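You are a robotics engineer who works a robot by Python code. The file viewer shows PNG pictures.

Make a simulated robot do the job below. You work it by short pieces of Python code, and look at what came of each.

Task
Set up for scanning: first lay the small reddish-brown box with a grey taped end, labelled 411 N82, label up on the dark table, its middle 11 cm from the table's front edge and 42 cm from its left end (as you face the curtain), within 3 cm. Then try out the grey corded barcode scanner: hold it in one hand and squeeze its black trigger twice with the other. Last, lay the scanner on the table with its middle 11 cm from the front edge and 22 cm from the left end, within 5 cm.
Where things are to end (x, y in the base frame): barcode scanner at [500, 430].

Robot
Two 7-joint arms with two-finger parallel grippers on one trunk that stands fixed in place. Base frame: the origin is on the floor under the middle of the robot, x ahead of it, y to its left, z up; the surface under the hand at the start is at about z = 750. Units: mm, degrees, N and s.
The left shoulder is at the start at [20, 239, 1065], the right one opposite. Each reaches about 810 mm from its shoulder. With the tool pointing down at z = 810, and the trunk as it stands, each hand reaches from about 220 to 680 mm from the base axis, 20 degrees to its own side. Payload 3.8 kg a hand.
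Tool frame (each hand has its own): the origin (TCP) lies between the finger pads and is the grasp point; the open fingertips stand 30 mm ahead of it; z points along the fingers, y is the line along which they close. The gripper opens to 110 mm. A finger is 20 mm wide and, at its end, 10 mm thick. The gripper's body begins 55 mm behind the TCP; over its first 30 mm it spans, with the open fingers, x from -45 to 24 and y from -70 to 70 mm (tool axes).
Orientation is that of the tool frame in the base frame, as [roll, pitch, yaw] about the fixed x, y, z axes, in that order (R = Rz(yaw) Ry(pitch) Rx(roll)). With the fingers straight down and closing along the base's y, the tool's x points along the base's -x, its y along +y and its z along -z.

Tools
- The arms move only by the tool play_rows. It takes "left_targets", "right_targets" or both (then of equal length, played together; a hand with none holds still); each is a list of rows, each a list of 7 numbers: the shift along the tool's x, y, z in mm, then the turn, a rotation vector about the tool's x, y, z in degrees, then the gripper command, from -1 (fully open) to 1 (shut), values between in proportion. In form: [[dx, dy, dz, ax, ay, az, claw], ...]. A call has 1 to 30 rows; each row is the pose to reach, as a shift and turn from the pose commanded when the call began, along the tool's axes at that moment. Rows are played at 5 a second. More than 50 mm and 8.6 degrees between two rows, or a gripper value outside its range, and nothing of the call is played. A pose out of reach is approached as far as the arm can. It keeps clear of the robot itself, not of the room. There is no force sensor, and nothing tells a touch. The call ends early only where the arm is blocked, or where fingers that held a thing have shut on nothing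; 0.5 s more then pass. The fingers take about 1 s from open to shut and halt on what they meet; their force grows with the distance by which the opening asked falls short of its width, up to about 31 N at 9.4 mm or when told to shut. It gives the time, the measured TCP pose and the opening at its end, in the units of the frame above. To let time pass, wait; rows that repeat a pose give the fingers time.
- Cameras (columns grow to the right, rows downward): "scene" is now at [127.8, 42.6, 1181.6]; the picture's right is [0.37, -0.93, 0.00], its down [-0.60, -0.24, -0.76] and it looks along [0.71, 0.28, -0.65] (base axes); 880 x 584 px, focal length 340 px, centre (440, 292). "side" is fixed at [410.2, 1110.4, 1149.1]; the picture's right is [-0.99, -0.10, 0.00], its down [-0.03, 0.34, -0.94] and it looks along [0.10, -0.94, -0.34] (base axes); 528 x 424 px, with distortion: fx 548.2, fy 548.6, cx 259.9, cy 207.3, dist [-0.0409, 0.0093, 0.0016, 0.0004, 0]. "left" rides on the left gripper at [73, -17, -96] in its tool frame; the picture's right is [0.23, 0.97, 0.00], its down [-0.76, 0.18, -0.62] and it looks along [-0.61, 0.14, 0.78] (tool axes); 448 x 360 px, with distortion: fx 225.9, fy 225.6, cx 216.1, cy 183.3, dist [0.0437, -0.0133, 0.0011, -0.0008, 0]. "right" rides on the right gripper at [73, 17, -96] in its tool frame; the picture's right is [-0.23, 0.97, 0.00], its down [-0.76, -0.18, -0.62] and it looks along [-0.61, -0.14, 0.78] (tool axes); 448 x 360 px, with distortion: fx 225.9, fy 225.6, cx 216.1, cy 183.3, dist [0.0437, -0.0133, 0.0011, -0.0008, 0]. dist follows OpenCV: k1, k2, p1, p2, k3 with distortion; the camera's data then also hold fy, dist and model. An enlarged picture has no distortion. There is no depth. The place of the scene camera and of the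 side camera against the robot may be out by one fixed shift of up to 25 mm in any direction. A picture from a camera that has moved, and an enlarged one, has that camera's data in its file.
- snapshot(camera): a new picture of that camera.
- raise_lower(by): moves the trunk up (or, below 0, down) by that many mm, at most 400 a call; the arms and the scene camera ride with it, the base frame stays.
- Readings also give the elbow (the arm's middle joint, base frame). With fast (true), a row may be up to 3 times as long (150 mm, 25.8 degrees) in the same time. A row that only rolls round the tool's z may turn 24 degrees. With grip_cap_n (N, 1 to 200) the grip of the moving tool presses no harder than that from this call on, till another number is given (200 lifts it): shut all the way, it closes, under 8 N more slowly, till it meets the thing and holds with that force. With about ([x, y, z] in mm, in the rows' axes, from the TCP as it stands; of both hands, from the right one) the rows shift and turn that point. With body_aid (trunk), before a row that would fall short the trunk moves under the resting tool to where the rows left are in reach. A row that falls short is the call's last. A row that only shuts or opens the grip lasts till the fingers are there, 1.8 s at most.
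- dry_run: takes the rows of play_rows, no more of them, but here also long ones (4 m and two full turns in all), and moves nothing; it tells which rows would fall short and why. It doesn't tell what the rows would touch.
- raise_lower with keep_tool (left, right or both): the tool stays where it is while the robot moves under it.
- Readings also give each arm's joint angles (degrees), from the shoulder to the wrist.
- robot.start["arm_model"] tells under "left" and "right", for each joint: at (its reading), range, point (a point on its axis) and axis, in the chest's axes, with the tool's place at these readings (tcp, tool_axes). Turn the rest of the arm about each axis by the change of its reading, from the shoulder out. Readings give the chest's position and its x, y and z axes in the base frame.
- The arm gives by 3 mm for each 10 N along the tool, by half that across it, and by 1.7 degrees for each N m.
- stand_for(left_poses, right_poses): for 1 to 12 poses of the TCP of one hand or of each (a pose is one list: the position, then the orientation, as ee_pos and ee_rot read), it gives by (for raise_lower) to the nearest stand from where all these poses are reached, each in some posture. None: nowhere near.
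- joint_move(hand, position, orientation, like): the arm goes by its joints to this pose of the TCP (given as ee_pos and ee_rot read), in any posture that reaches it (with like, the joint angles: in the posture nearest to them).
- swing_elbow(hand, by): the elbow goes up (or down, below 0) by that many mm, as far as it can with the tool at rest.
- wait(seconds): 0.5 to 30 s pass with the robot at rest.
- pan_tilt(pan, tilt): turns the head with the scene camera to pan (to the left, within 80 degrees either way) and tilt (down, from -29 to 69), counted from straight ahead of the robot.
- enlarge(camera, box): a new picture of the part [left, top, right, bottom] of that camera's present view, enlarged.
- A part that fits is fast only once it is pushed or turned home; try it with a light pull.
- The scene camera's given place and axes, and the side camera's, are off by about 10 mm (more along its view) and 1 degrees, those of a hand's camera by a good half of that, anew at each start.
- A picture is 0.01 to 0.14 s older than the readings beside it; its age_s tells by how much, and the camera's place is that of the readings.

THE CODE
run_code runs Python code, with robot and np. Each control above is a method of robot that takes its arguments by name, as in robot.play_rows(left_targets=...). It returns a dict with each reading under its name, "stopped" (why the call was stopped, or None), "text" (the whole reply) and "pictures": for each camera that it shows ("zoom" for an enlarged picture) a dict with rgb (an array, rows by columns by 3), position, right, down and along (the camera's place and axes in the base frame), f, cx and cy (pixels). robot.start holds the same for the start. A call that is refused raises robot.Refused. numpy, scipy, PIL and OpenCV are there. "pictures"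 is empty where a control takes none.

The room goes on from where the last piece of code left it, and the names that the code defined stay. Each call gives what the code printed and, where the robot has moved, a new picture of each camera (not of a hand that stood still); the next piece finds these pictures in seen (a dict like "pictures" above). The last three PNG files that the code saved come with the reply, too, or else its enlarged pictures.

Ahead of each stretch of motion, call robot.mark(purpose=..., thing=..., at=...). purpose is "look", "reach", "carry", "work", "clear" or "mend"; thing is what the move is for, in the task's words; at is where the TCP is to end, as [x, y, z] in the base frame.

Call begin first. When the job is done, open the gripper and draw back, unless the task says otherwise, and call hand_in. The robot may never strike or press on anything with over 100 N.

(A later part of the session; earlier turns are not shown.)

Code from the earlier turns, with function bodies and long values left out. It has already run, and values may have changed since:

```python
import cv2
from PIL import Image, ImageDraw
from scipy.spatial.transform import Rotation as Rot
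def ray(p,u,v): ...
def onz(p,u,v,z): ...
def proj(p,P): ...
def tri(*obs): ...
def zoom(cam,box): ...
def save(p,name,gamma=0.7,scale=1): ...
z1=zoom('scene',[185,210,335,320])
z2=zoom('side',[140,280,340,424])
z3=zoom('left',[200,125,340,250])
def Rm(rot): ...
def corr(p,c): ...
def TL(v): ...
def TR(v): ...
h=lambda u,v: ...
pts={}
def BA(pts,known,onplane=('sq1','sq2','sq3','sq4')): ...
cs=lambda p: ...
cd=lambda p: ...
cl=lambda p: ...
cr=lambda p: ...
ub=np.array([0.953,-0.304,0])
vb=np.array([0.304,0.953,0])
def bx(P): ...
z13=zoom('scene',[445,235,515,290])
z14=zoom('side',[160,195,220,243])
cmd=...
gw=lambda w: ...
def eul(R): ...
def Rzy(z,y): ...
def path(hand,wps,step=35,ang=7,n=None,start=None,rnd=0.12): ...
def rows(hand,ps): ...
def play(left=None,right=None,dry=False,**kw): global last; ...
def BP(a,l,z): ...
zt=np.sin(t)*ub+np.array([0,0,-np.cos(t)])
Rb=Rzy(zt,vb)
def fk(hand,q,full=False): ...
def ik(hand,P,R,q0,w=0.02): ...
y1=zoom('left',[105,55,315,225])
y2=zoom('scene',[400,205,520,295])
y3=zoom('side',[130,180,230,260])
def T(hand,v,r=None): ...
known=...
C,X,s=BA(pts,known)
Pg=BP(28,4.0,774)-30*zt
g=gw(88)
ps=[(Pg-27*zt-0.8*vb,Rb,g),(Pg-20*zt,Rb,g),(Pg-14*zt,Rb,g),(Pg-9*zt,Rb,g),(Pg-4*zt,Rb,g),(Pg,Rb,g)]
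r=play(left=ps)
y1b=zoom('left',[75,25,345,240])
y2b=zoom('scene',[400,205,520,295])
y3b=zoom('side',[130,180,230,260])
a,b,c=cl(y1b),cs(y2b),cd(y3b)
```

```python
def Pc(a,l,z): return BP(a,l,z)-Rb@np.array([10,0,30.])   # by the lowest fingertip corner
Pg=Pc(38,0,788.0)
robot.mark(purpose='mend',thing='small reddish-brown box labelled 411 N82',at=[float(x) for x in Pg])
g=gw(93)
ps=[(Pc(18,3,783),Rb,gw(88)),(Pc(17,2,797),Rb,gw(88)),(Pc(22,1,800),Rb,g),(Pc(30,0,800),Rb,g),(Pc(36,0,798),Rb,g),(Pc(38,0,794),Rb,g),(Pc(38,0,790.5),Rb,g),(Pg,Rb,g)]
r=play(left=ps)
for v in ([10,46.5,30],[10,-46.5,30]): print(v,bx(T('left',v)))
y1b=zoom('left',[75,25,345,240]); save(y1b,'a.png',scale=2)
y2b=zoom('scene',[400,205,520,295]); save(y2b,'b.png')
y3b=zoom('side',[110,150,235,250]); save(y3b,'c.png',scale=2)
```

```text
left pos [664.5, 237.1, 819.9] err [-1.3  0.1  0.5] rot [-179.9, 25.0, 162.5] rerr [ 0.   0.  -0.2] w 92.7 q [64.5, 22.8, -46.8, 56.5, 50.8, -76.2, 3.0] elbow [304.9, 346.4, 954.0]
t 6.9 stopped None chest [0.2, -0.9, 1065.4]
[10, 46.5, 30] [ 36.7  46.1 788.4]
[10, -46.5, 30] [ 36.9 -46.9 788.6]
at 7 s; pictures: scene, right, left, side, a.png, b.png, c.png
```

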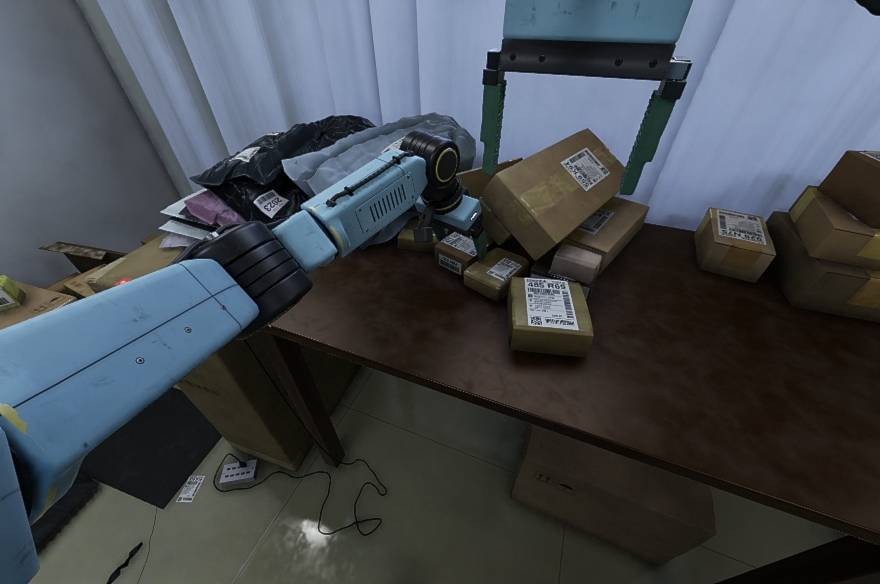

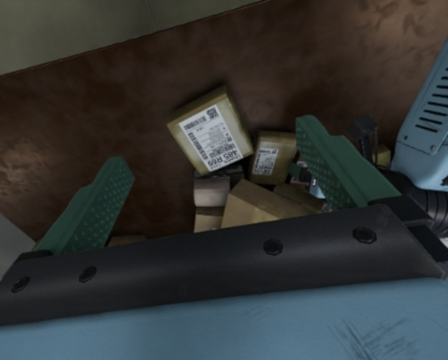

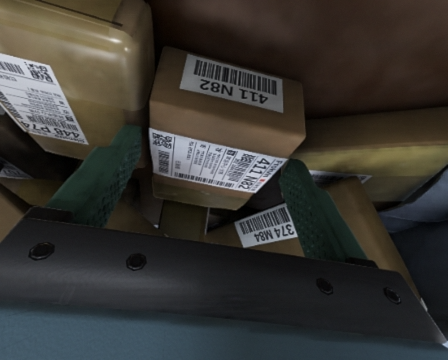

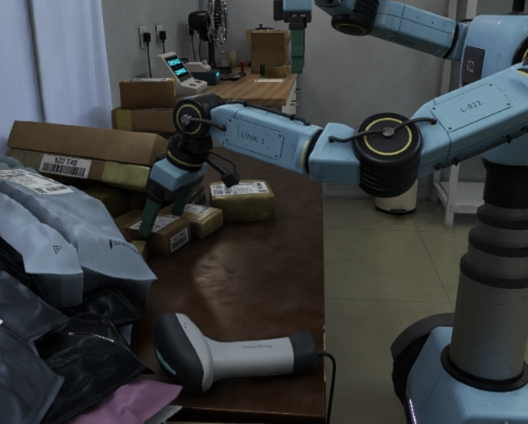

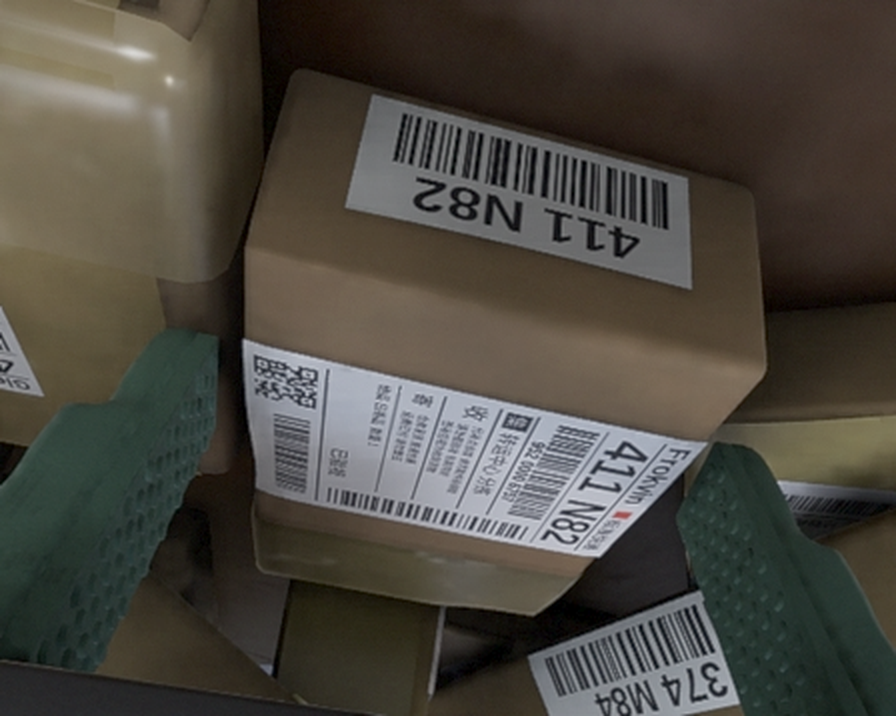

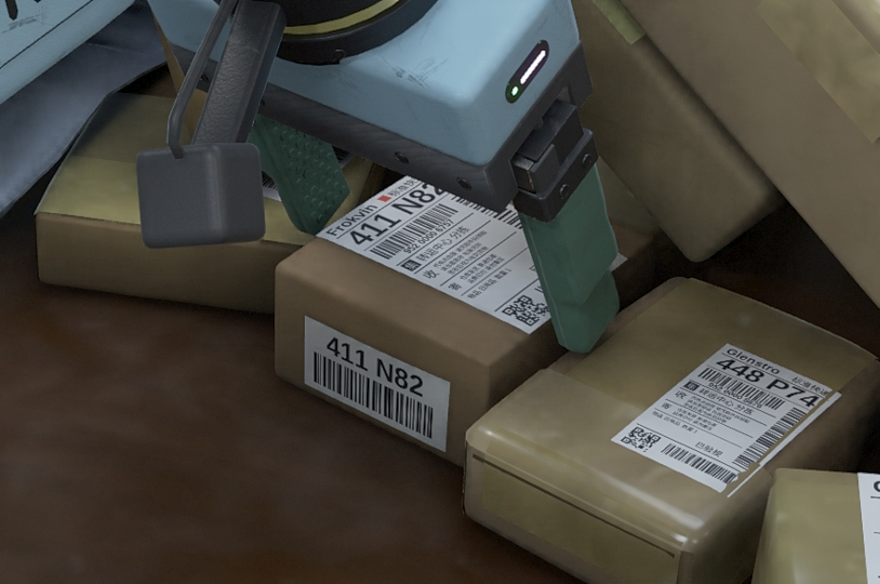

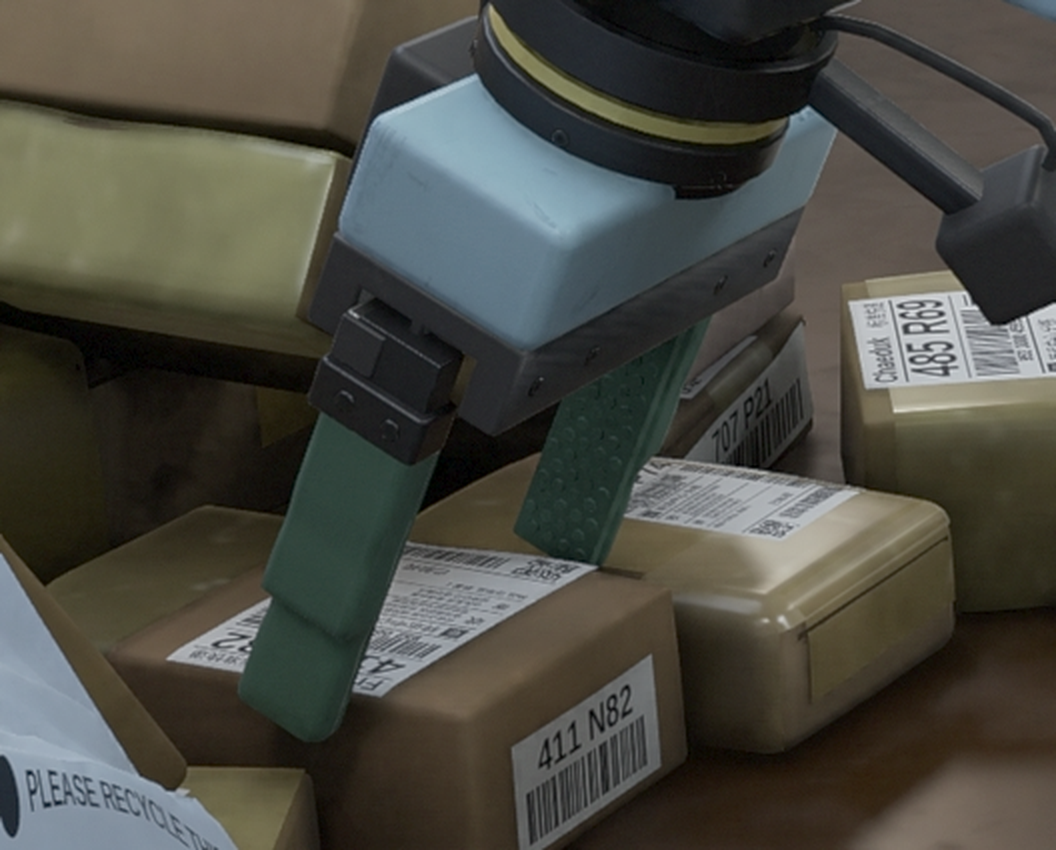

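```python
Pg=Pc(38.5,0,785.0)
robot.mark(purpose='reach',thing='small reddish-brown box labelled 411 N82',at=[float(x) for x in Pg])
r=play(left=[(Pg,Rb,gw(87))])
for v in ([10,43.5,30],[10,-43.5,30]): print(v,bx(T('left',v)))
```

```text
left pos [665.9, 237.5, 819.0] err [-0.3  0.6  2.6] rot [-179.7, 25.2, 162.4] rerr [ 0.3 -0.2 -0.1] w 86.9 q [64.4, 22.8, -46.7, 56.3, 50.9, -75.9, 2.8] elbow [303.5, 343.9, 951.8]
t 7.5 stopped None chest [-0.0, -0.9, 1065.5]
[10, 43.5, 30] [ 38.1  43.8 787.4]
[10, -43.5, 30] [ 38.1 -43.2 787.8]
at 8 s; pictures: scene, left, side
```

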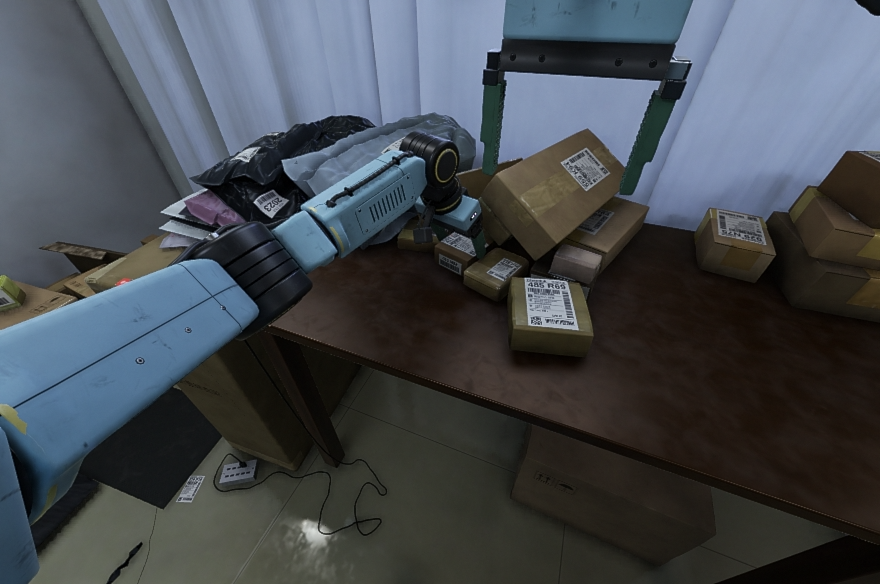

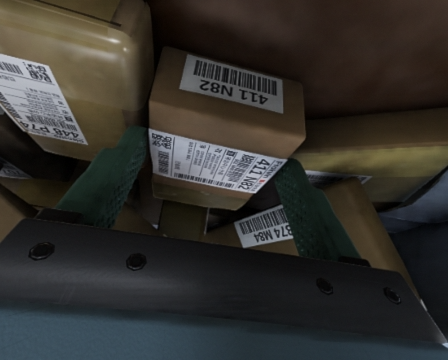

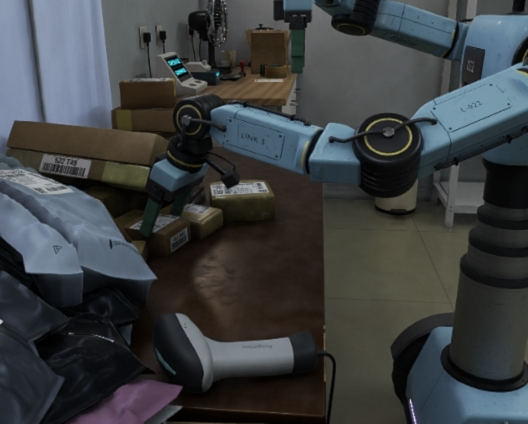

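```python
r=play(left=[(Pg,Rb,1.0)])
if 77<r['left_width']<88:
    P1=Pc(38.5-75,0.5,796)
    robot.mark(purpose='carry',thing='small reddish-brown box labelled 411 N82',at=[468.,240.,819.])
    ps=[(Pc(38.5,0.3,790),Rb,1),(Pc(36,0.5,794),Rb,1)]+[(Pc(38.5-d,0.5,796),Rb,1) for d in (10,22,37,52,66,75)]
    r=play(left=ps)
y1b=zoom('left',[75,25,345,240]); save(y1b,'a.png',scale=2)
y3b=zoom('side',[125,170,275,290]); save(y3b,'c.png',scale=2)
```

```text
left pos [665.9, 237.0, 819.1] err [-0.3  0.1  2.7] rot [-179.8, 25.1, 162.5] rerr [ 0.1 -0.1 -0.2] w 84.9 q [64.4, 22.7, -46.8, 56.2, 50.8, -76.0, 2.9] elbow [307.1, 342.5, 953.5]
t 8.3 stopped None chest [-0.1, -0.9, 1065.5]
left pos [594.4, 260.5, 827.6] err [-0.5  0.3  0.2] rot [179.9, 24.7, 162.3] rerr [-0.1  0.3  0. ] w 84.9 q [56.1, 36.2, -45.7, 82.6, 53.5, -82.3, 13.1] elbow [257.9, 410.8, 929.4]
t 10.3 stopped None chest [0.2, -0.8, 1065.5]
at 10 s; pictures: scene, left, side, a.png, c.png
```

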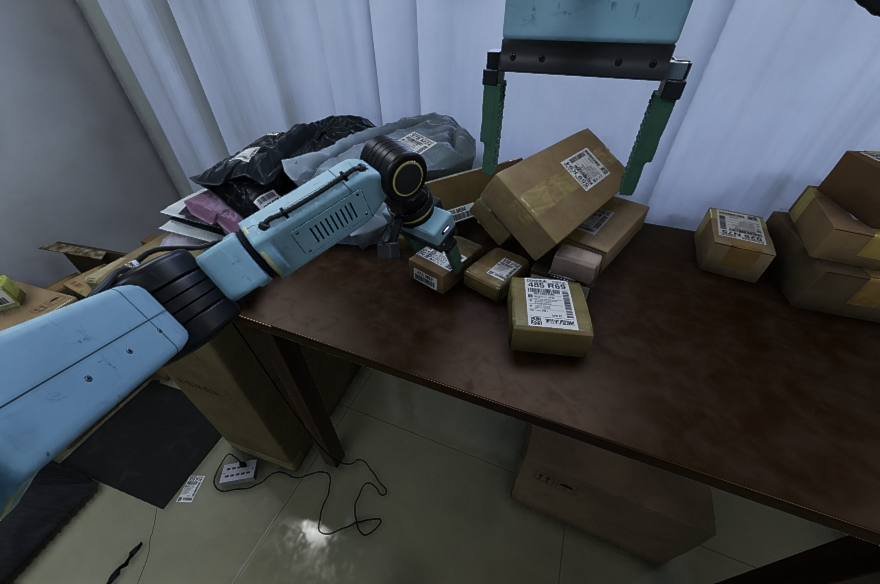

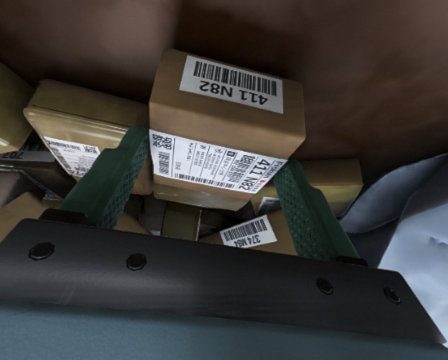

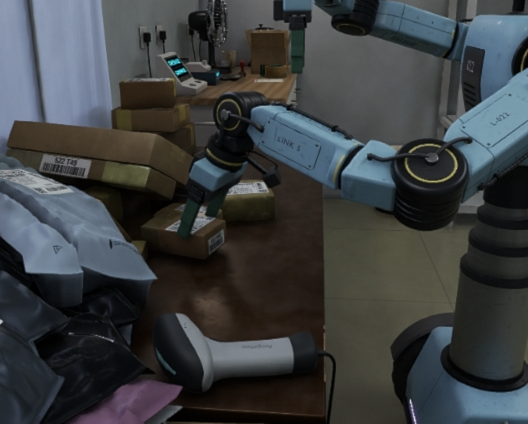

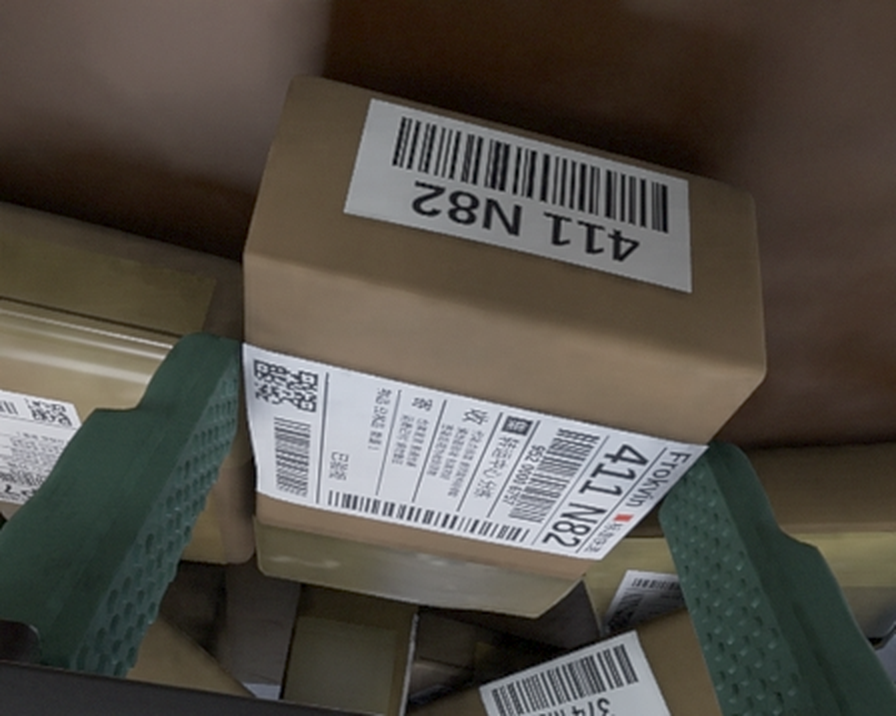

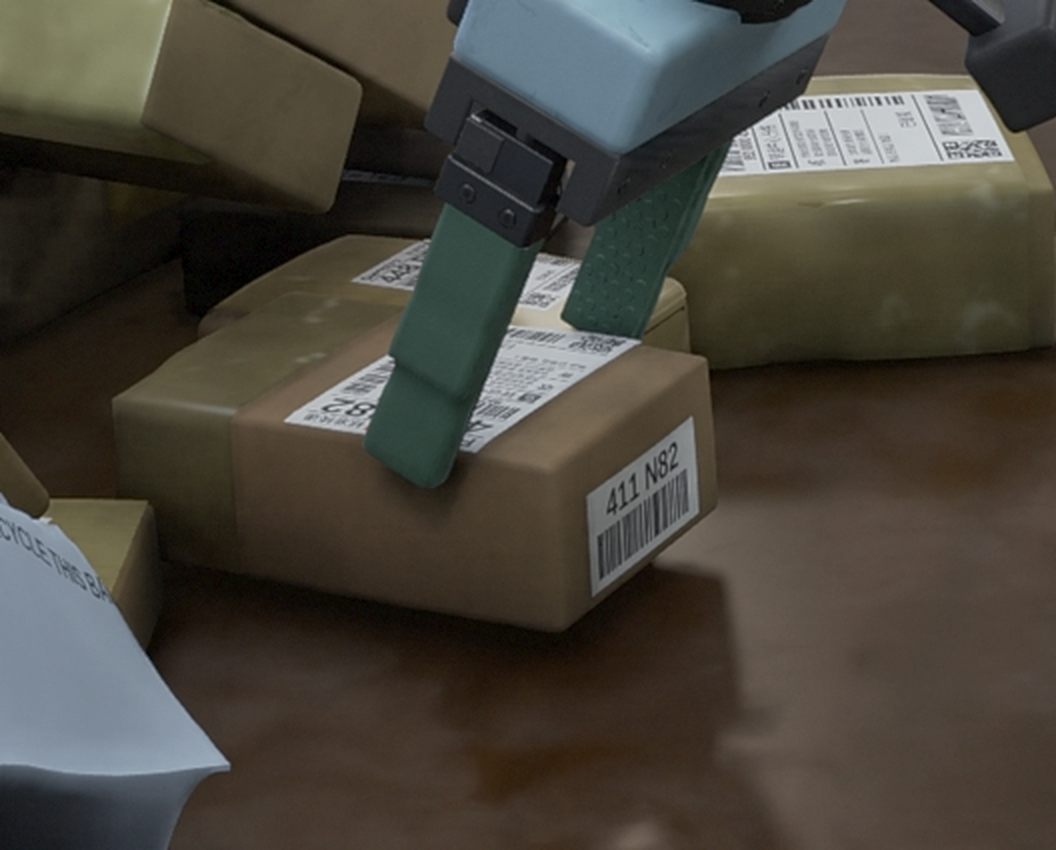

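```python
tc=bx(np.array([499,230,0])-30.5*ub);print(tc)
Pp=Pc(tc[0],tc[1],787.3)
robot.mark(purpose='carry',thing='small reddish-brown box labelled 411 N82',at=[float(x) for x in Pp])
ps=path('left',[(Pc(-128,-1,800),Rb,1),(Pc(tc[0],tc[1],795),Rb,1)],step=20)+[(Pc(tc[0],tc[1],790.5),Rb,1),(Pp,Rb,1)]
print([bx(p+Rb@np.array([10,0,30.])) for p,_,_ in ps])
d=play(left=ps,dry=True)
if 'fall short' not in d['text'] or 'no row' in d['text'].lower():
    r=play(left=ps)
y3b=zoom('side',[170,170,320,290]); save(y3b,'c.png',scale=2)
```

```text
[-152.9  -57.4    0. ]
[array([-44.5,   0.4, 796.4]), array([-59.7,   0.1, 797. ]), array([-77.5,  -0.2, 797.8]), array([-95.4,  -0.5, 798.6]), array([-113. ,   -1.1,  799.3]), array([-127. ,   -7.1,  799.3]), array([-136.5,  -20. ,  798.3]), array([-143.7,  -36.3,  796.9]), array([-149.8,  -50.1,  795.6]), array([-153. ,  -57.4,  795. ]), array([-153. ,  -57.4,  790.5]), array([-153. ,  -57.4,  787.3])]
every row is in reach
left pos [466.7, 241.4, 818.4] err [ 0.3  1.  -0.3] rot [-179.8, 25.0, 162.4] rerr [ 0.2  0.  -0.1] w 84.9 q [41.6, 49.2, -42.8, 116.4, 52.4, -86.6, 31.2] elbow [188.9, 469.2, 910.6]
t 13.0 stopped None chest [0.2, -0.9, 1065.5]
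at 13 s; pictures: scene, left, side, c.png
```

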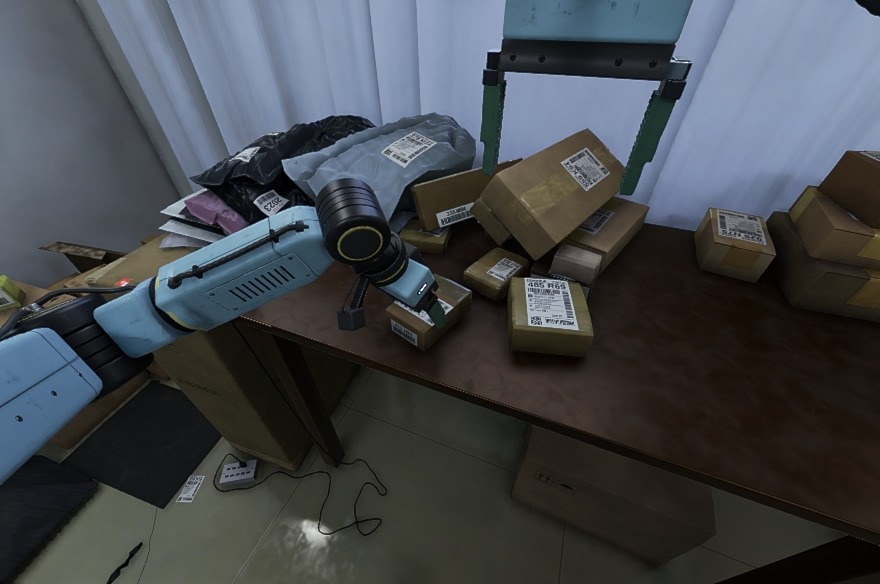

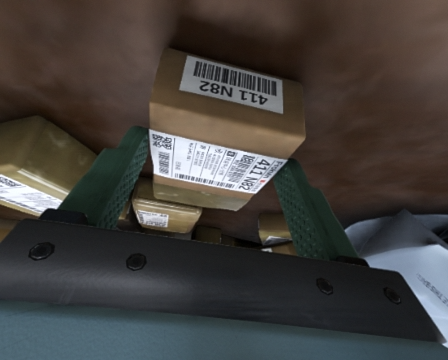

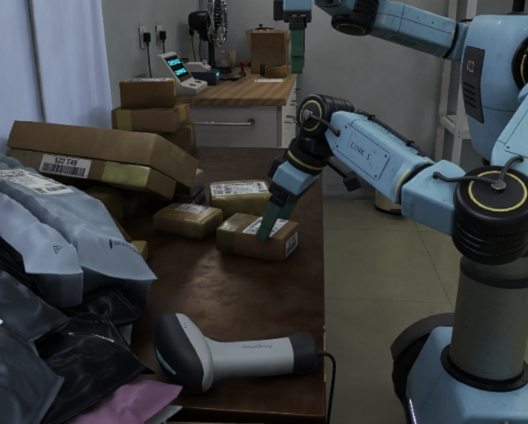

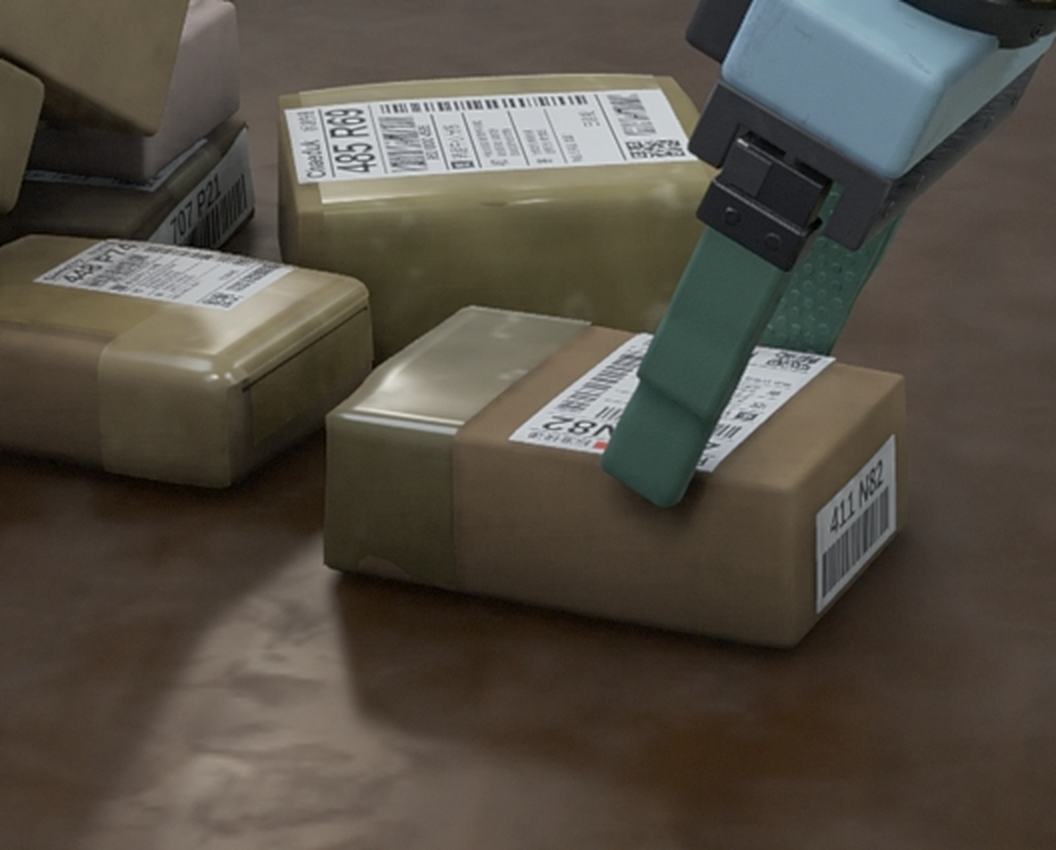

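```python
c_=cd(y3b);cor=[onz(c_,*h(*uv),791.5) for uv in [(327,415),(468,306),(905,375),(795,487)]];print(cor,np.mean(cor,0))
a,b,c=cs(z1),cd(z2),cl(z3)
SP={}
for n,o in {'trig top front upper':[(a,513,228),(c,*h(363,494))],
 'trig top front lower':[(a,527,255),(c,*h(351,471))],
 'trig bot upper':[(a,447,281),(c,*h(398,424))],
 'trig bot lower':[(a,466,307),(c,*h(388,403))],
 'A':[(a,334,329),(b,*h(688,419)),(c,*h(474,351))],
 'o':[(a,378,273),(b,*h(551,421)),(c,*h(462,423))],
 'vent':[(a,491,126),(b,*h(241,308)),(c,*h(401,603))],
 'win low-near':[(a,616,238),(c,*h(296,510))],
 'relief base':[(a,287,481),(b,*h(938,456)),(c,*h(461,170))],
 'relief':[(a,268,504),(b,*h(981,455)),(c,*h(461,135))],
 }.items():
    P,e=tri(*o);SP[n]=P;print(n,P,e)
# visual hull from outlines
o1=[(237,450),(245,420),(275,380),(320,315),(362,258),(375,237),(362,218),(361,195),(380,165),(430,130),(490,103),(560,90),(595,92),(610,102),(632,135),(651,185),(646,215),(632,243),(610,252),(560,268),(497,279),(478,304),(466,309),(435,362),(398,430),(393,470),(378,498),(345,508),(290,503),(262,490),(243,472)]
o2=[(66,350),(75,295),(105,258),(160,242),(225,246),(250,260),(300,315),(338,363),(365,374),(385,373),(440,393),(500,394),(650,384),(782,369),(830,349),(880,342),(905,352),(925,400),(936,460),(930,525),(912,548),(860,558),(800,561),(650,572),(470,579),(420,587),(385,603),(372,635),(345,657),(300,665),(240,658),(180,625),(130,560),(90,475),(70,410)]
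o3=[(368,190),(378,166),(410,155),(480,155),(510,175),(522,210),(522,270),(518,340),(510,420),(509,458),(527,466),(541,490),(541,520),(520,560),(480,600),(420,632),(360,652),(322,656),(310,640),(293,570),(293,515),(300,493),(352,470),(372,436),(380,408),(389,402),(391,340),(387,265),(373,230)]
from matplotlib.path import Path as MP
```

```text
[array([573.6, 248.1, 791.5]), array([550.2, 168.1, 791.5]), array([432.7, 209.1, 791.5]), array([455.6, 283.9, 791.5])] [503.  227.3 791.5]
trig top front upper [523.6 577.3 785.3] [0.2, 0.2]
trig top front lower [522.8 574.  774.7] [0.1, 0.1]
trig bot upper [490.3 578.6 783.1] [0.1, 0.1]
trig bot lower [492.8 577.9 769.6] [0.1, 0.1]
A [449.9 588.8 787.7] [0.4, 0.1, 0.4]
o [478.6 596.  790.2] [0.2, 0.0, 0.1]
vent [545.2 595.2 813.8] [0.2, 0.1, 0.1]
win low-near [557.9 565.5 762.6] [0.7, 0.7]
relief base [397.2 567.  767.3] [1.0, 1.5, 1.0]
relief [386.9 563.7 766.2] [0.7, 1.0, 0.5]
Traceback (most recent call last):
  File "code22", line 21, in <module>
    from matplotlib.path import Path as MP
ModuleNotFoundError: No module named 'matplotlib'
at 13 s; pictures: none, as the robot has not moved
```

```python
def projN(p,P):
    Q=P-p['position'];z=Q@p['along'];return np.c_[p['cx']+p['f']*(Q@p['right'])/z,p['cy']+p['f']*(Q@p['down'])/z]
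def inside(p,o,sc,P):
    m=np.zeros((1200,1200),np.uint8);cv2.fillPoly(m,[np.array(o,np.int32)],1)
    uv=np.clip(np.round(projN(p,P)*sc).astype(int),0,1199);return m[uv[:,1],uv[:,0]]>0
yaw=np.radians(15);el=np.radians(5)
us=np.array([np.cos(yaw)*np.cos(el),np.sin(yaw)*np.cos(el),np.sin(el)]);vs=np.array([-np.sin(yaw),np.cos(yaw),0]);ws=np.cross(us,vs)
O=SP['relief base'];MS=np.array([us,vs,ws]).T
G=np.array(np.meshgrid(np.arange(-10,200,1.),np.arange(-80,70,.5),np.arange(-45,45,1.),indexing='ij')).reshape(3,-1).T
W=O+G@MS.T
m=inside(a,o1,1,W)&inside(b,o2,2,W)&inside(c,o3,2,W)&(W[:,2]>749)
H=G[m]
for u in range(-5,195,5):
    s_=H[H[:,0]==u]
    if len(s_):
        mid=s_[np.abs(s_[:,2])<1]
        print(u,'v',s_[:,1].min(),s_[:,1].max(),'w',s_[:,2].min(),s_[:,2].max(),'cen',s_[:,1:].mean(0),'mid',(mid[:,1].min(),mid[:,1].max()) if len(mid) else None)
for k in SP: print(k,(SP[k]-O)@MS)
print('centroid',H.mean(0),'bbox mid',(H.min(0)+H.max(0))/2)
# ortho view in the scanner's mid plane
uu,vv=np.meshgrid(np.arange(-20,200,.25),np.arange(70,-80,-.25))
Wp=O+uu.reshape(-1,1)*us+vv.reshape(-1,1)*vs
for nm,p in (('a.png',c),('b.png',a)):
    uv=projN(p,Wp).astype(np.float32)
    im=cv2.remap((255*(p['rgb']/255.)**.6).astype(np.uint8),uv[:,0].reshape(uu.shape),uv[:,1].reshape(uu.shape),cv2.INTER_LINEAR)
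    for u in range(0,200,20): cv2.line(im,((u+20)*4,0),((u+20)*4,600),(255,255,0),1);cv2.putText(im,str(u),((u+20)*4+2,12),0,.4,(255,255,0))
    for v in range(-60,70,20): cv2.line(im,(0,(70-v)*4),(880,(70-v)*4),(255,255,0),1);cv2.putText(im,str(v),(2,(70-v)*4-2),0,.4,(255,255,0))
    Image.fromarray(im).save(nm)
```

```text
0 v -28.5 4.5 w -9.0 8.0 cen [-11.4  -0.3] mid (np.float64(-25.5), np.float64(4.0))
5 v -29.0 16.5 w -17.0 18.0 cen [-5.3  0.5] mid (np.float64(-27.0), np.float64(16.5))
10 v -28.5 19.5 w -19.0 27.0 cen [-4.2  1.2] mid (np.float64(-27.5), np.float64(18.5))
15 v -27.5 21.5 w -19.0 28.0 cen [-3.1  1.3] mid (np.float64(-26.5), np.float64(20.5))
20 v -26.0 23.5 w -20.0 28.0 cen [-2.1  0.7] mid (np.float64(-26.0), np.float64(21.5))
25 v -24.0 24.5 w -20.0 28.0 cen [-0.9  0.5] mid (np.float64(-24.0), np.float64(22.0))
30 v -22.0 25.0 w -21.0 27.0 cen [ 0.4 -0.2] mid (np.float64(-22.0), np.float64(23.0))
35 v -21.0 25.5 w -21.0 26.0 cen [ 1.5 -0.5] mid (np.float64(-20.0), np.float64(23.5))
40 v -20.5 26.0 w -21.0 25.0 cen [ 2.2 -0.4] mid (np.float64(-19.0), np.float64(24.0))
45 v -19.5 26.5 w -22.0 25.0 cen [ 2.7 -0.7] mid (np.float64(-19.0), np.float64(24.5))
50 v -19.0 27.0 w -22.0 25.0 cen [ 3.3 -0.7] mid (np.float64(-18.0), np.float64(25.0))
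55 v -18.5 27.5 w -23.0 24.0 cen [ 3.7 -1. ] mid (np.float64(-17.5), np.float64(25.0))
60 v -18.0 27.5 w -23.0 24.0 cen [ 4.2 -1. ] mid (np.float64(-17.0), np.float64(26.0))
65 v -17.5 28.0 w -24.0 24.0 cen [ 4.7 -1.2] mid (np.float64(-16.5), np.float64(26.0))
70 v -17.5 28.5 w -24.0 24.0 cen [ 5.  -1.2] mid (np.float64(-16.0), np.float64(26.5))
75 v -17.0 29.0 w -24.0 24.0 cen [ 5.3 -1.2] mid (np.float64(-16.0), np.float64(27.0))
80 v -17.0 29.0 w -25.0 23.0 cen [ 5.5 -1.2] mid (np.float64(-15.5), np.float64(27.0))
85 v -17.0 29.0 w -25.0 24.0 cen [ 5.7 -1.2] mid (np.float64(-15.5), np.float64(27.0))
90 v -19.0 29.5 w -26.0 23.0 cen [ 5.8 -1.2] mid (np.float64(-15.0), np.float64(27.5))
95 v -20.0 29.5 w -26.0 23.0 cen [ 5.6 -1.1] mid (np.float64(-18.5), np.float64(27.5))
100 v -20.5 30.0 w -26.0 26.0 cen [ 5.5 -0.9] mid (np.float64(-19.0), np.float64(28.0))
105 v -22.0 30.0 w -26.0 28.0 cen [ 5.5 -0.2] mid (np.float64(-20.0), np.float64(28.5))
110 v -23.5 31.0 w -27.0 30.0 cen [5.9 0.4] mid (np.float64(-22.0), np.float64(29.0))
115 v -26.0 31.0 w -27.0 31.0 cen [5.9 1.3] mid (np.float64(-24.0), np.float64(29.5))
120 v -30.5 35.0 w -28.0 33.0 cen [6.2 1.6] mid (np.float64(-26.5), np.float64(34.0))
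125 v -36.0 39.0 w -29.0 34.0 cen [7.2 0.5] mid (np.float64(-34.5), np.float64(36.0))
130 v -42.0 41.5 w -29.0 34.0 cen [ 7.  -0.5] mid (np.float64(-42.0), np.float64(41.0))
135 v -46.5 45.0 w -30.0 35.0 cen [ 4.4 -0.4] mid (np.float64(-45.0), np.float64(44.0))
140 v -47.5 47.0 w -30.0 38.0 cen [1.4 0.4] mid (np.float64(-46.0), np.float64(44.5))
145 v -48.0 48.0 w -31.0 40.0 cen [-1.3  0.9] mid (np.float64(-46.5), np.float64(45.0))
150 v -48.0 48.5 w -31.0 42.0 cen [-3.5  1.6] mid (np.float64(-46.0), np.float64(44.5))
155 v -47.5 48.5 w -31.0 43.0 cen [-5.3  1.8] mid (np.float64(-46.0), np.float64(43.5))
160 v -46.5 46.5 w -32.0 42.0 cen [-6.9  1.3] mid (np.float64(-46.0), np.float64(41.5))
165 v -46.0 44.0 w -32.0 40.0 cen [-8.4  0.8] mid (np.float64(-45.5), np.float64(40.5))
170 v -45.5 39.5 w -33.0 38.0 cen [-11.1   0.7] mid (np.float64(-45.5), np.float64(37.5))
175 v -45.0 33.5 w -33.0 36.0 cen [-14.    0.7] mid (np.float64(-44.0), np.float64(32.5))
180 v -44.0 25.5 w -34.0 32.0 cen [-18.2   1.9] mid (np.float64(-43.0), np.float64(17.0))
185 v -43.5 13.5 w -27.0 28.0 cen [-22.3   4.3] mid (np.float64(-42.0), np.float64(-1.0))
190 v -41.5 -8.0 w -11.0 22.0 cen [-28.7   9. ] mid (np.float64(-41.0), np.float64(-28.0))
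trig top front upper [125.9 -22.8   7. ]
trig top front lower [123.3 -25.8  -3.3]
trig bot upper [ 94.  -12.9   7.6]
trig bot lower [ 95.1 -14.2  -6. ]
A [58.1  7.4 15.4]
o [87.8  6.9 15.3]
vent [153.7 -11.   33.2]
win low-near [153.8 -43.1 -18.2]
relief base [0. 0. 0.]
relief [-10.8  -0.5  -0.2]
centroid [115.8  -1.8   0.5] bbox mid [94.   0.5  4.5]
at 13 s; pictures: a.png, b.png
```

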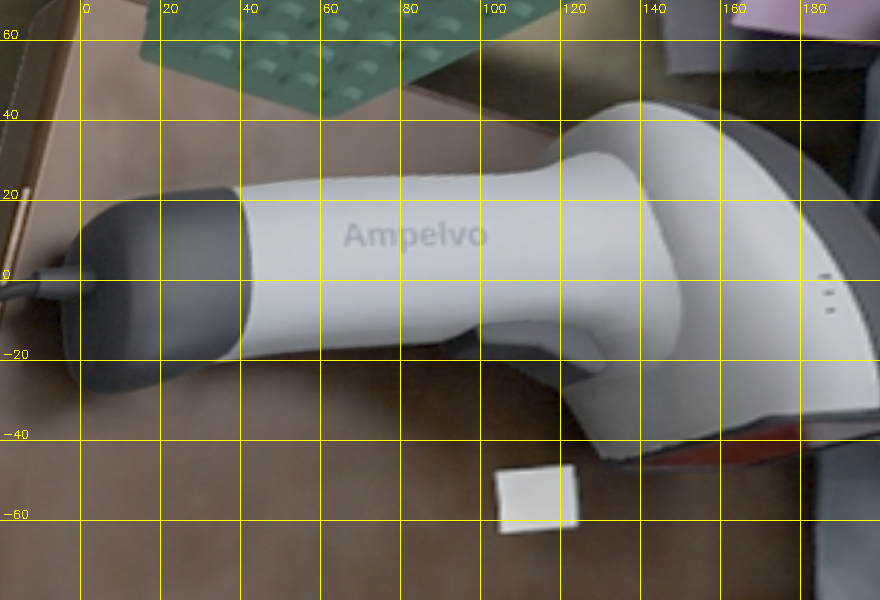

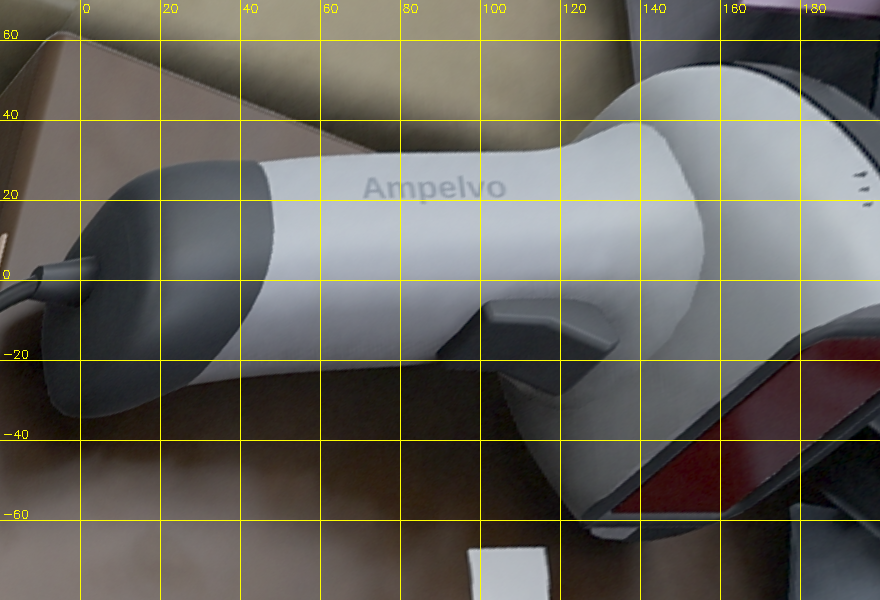

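```python
def SPt(u,v,w,O_=None,M_=None): return (O if O_ is None else O_)+(MS if M_ is None else M_)@np.array([u,v,w],float)
yw=np.radians(18.5);uh=np.array([np.cos(yw),np.sin(yw),0]);vh=np.array([-np.sin(yw),np.cos(yw),0]);Z=np.array([0,0,1.])
al=np.radians(20);zs_=np.sin(al)*uh-np.cos(al)*Z;Rs=Rzy(zs_,vh)
Hc=SPt(66,5,0);Ps=Hc-14*zs_
print('grasp',Ps,eul(Rs),'lowest',Ps+Rs@np.array([10,0,30.]))
# scanner in left tool
Ot=Rs.T@(O-Ps);Mt=Rs.T@MS
def meet(Ptrig,yaw=0,roll=90,beta=10,u=109,v=4,depth=14):
    M_=Rot.from_euler('z',yaw,degrees=True).as_matrix()@Rot.from_euler('x',-roll,degrees=True).as_matrix()
    O_=np.array(Ptrig,float)-M_@np.array([u,v,0.])
    RL=M_@Mt.T;PL=O_-RL@Ot
    be=np.radians(beta);zr_=M_@np.array([np.sin(be),0,np.cos(be)]);RR=Rzy(zr_,-M_[:,1])
    return PL,RL,np.array(Ptrig)-depth*zr_,RR
qL=last['left_joint angles'];qR=last['right_joint angles']
qg=ik('left',Ps,Rs,qL);print(qg)
for Pt,yaw_ in (([470,230,940],0),([460,260,940],15),([450,280,940],20)):
    PL,RL,PR,RR=meet(Pt,yaw_)
    print(Pt,yaw_,PL,eul(RL),PR,eul(RR))
    print(ik('left',PL,RL,qg[0]));print(ik('right',PR,RR,qR),ik('right',PR-70*RR[:,2],RR,qR))
    L=[(Pp+40*Z,Rb,-1),(Ps-90*zs_,Rs,0),(Ps,Rs,0),(Ps+80*Z,Rs,1),(PL,RL,1),(PL,RL,1)]
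    r0=cmd['right']+(-1,)
    Rr_=[r0]*4+[(PR-80*RR[:,2],RR,0),(PR,RR,0)]
    d=play(left=L,right=Rr_,dry=True)
```

```text
grasp [454.9 587.3 786.2] [ 180.    20.  -161.5] lowest [455.7 587.6 754.6]
(array([ 30.9,  73.3, -32.6,  81.5,  69. , -68.5,  20.7]), 0.0, array([ 95.9, 541.6, 985.6]))
[470, 230, 940] 0 [423.4 243.5 939.3] [ -91.2   -3.3 -165. ] [467.6 216.2 940. ] [ 90.   0. 170.]
(array([ 11.5,  44.9,  -0. , 106. , 126.2, -65.6,  28.7]), 0.0, array([ 93.4, 465. , 847.7]))
(array([  45.2,   -3.6,  -50.2,   80.7,  -95.3,   32.2, -136.2]), 0.0, array([ 259.6, -197.3,  853.2])) (array([  39.6,    5.6,  -45.4,   93.7,  -96.2,   37.2, -132.9]), 0.0, array([ 241. , -250.6,  830.1]))
every row is in reach
[460, 260, 940] 15 [411.5 261.  939.3] [ -91.2   -3.3 -150. ] [461.2 246.1 940. ] [  90.    0. -175.]
(array([ -1.3,  41.6,  12.1, 117.5, 114.6, -54.9,  37.5]), 0.0, array([ 42.3, 456. , 827.9]))
(array([  49.2,  -13.2,  -43. ,   62.5,  -79.1,   50.6, -158.1]), 0.0, array([ 267.3, -146.9,  879.8])) (array([  45.5,   -4.3,  -39.6,   73.5,  -79. ,   55.4, -154.1]), 0.0, array([ 263.4, -197.5,  857.6]))
every row is in reach
[450, 280, 940] 20 [401.6 276.8 939.3] [ -91.2   -3.3 -145. ] [452.4 266.2 940. ] [  90.    0. -170.]
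(array([ -6. ,  38.9,  18.2, 120.9, 110.6, -54.4,  40.5]), 0.0, array([ 21.1, 447. , 818.8]))
(array([  52.1,  -17.4,  -42.5,   54.2,  -75.3,   55.3, -163.7]), 0.0, array([ 270.6, -124.6,  897.7])) (array([  48.8,   -8.3,  -39.8,   65.1,  -75.4,   59.9, -159.3]), 0.0, array([ 272. , -174.9,  874.4]))
every row is in reach
at 13 s; pictures: scene, side
```

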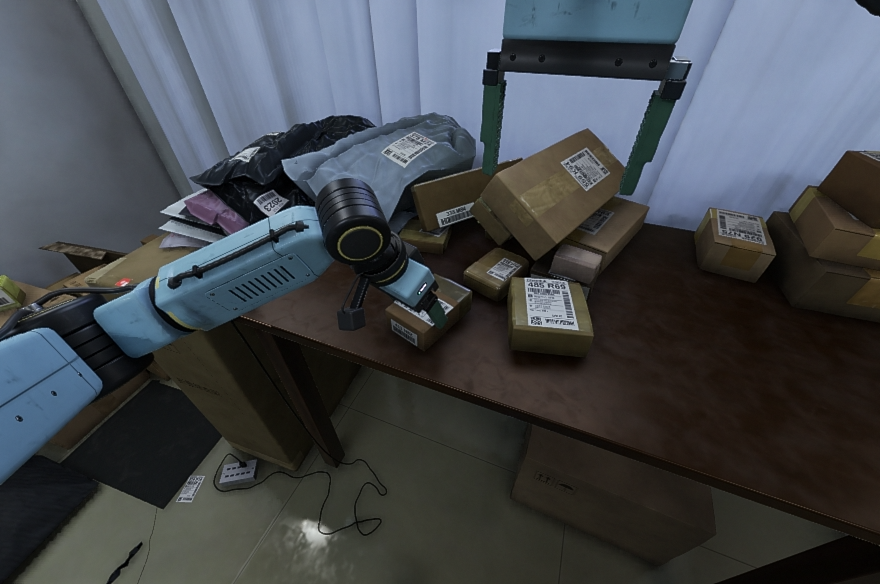

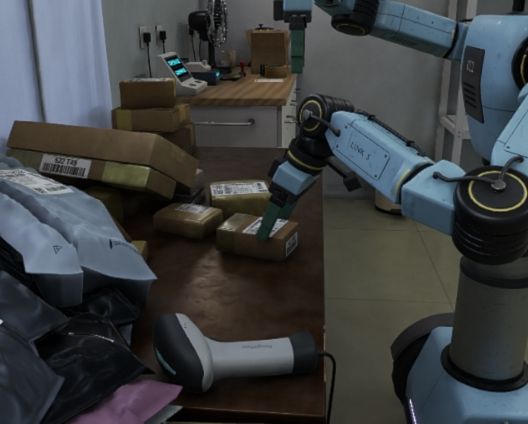

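```python
robot.mark(purpose='clear',thing='small reddish-brown box labelled 411 N82',at=[float(x) for x in Pp])
r=play(left=[(Pp,Rb,gw(100))])
robot.mark(purpose='reach',thing='barcode scanner',at=[float(x) for x in Ps])
ps=path('left',[(Pp+55*Z,Rb,gw(100)),(Ps-95*zs_,Rs,gw(72)),(Ps-48*zs_,Rs,gw(72))],step=40,rnd=0.08)
print([p for p,_,_ in ps])
r=play(left=ps)
y1c=zoom('left',[95,25,335,240]); save(y1c,'a.png',scale=2)
y3c=zoom('side',[140,264,340,424]); save(y3c,'c.png',scale=2)
```

```text
left pos [466.8, 241.3, 818.5] err [ 0.4  0.9 -0.2] rot [-179.8, 25.0, 162.4] rerr [ 0.2  0.  -0.1] w 100.2 q [41.6, 49.2, -42.8, 116.3, 52.4, -86.6, 31.1] elbow [188.9, 469.2, 910.6]
t 13.6 stopped None chest [0.2, -0.9, 1065.5]
[array([466.4, 240.4, 835.8]), array([465.5, 247.7, 860.9]), array([462.3, 272.9, 873.6]), array([457.6, 310.4, 874.1]), array([452.8, 348.1, 874.3]), array([448.1, 385.8, 874.5]), array([443.3, 423.6, 874.7]), array([438.6, 461.3, 874.9]), array([433.9, 499.1, 875.1]), array([429.1, 536.8, 875.3]), array([428.3, 566.9, 867.3]), array([433.8, 580.2, 847.4]), array([439.3, 582.1, 831.3])]
left pos [439.4, 581.7, 830.6] err [ 0.1 -0.4 -0.7] rot [-180.0, 19.8, -161.3] rerr [-0.1  0.2 -0.2] w 71.9 q [29.5, 79.0, -29.0, 88.5, 72.6, -72.3, 23.7] elbow [78.0, 555.2, 1012.6]
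t 16.7 stopped None chest [0.3, -0.8, 1065.4]
at 17 s; pictures: scene, left, side, a.png, c.png
```

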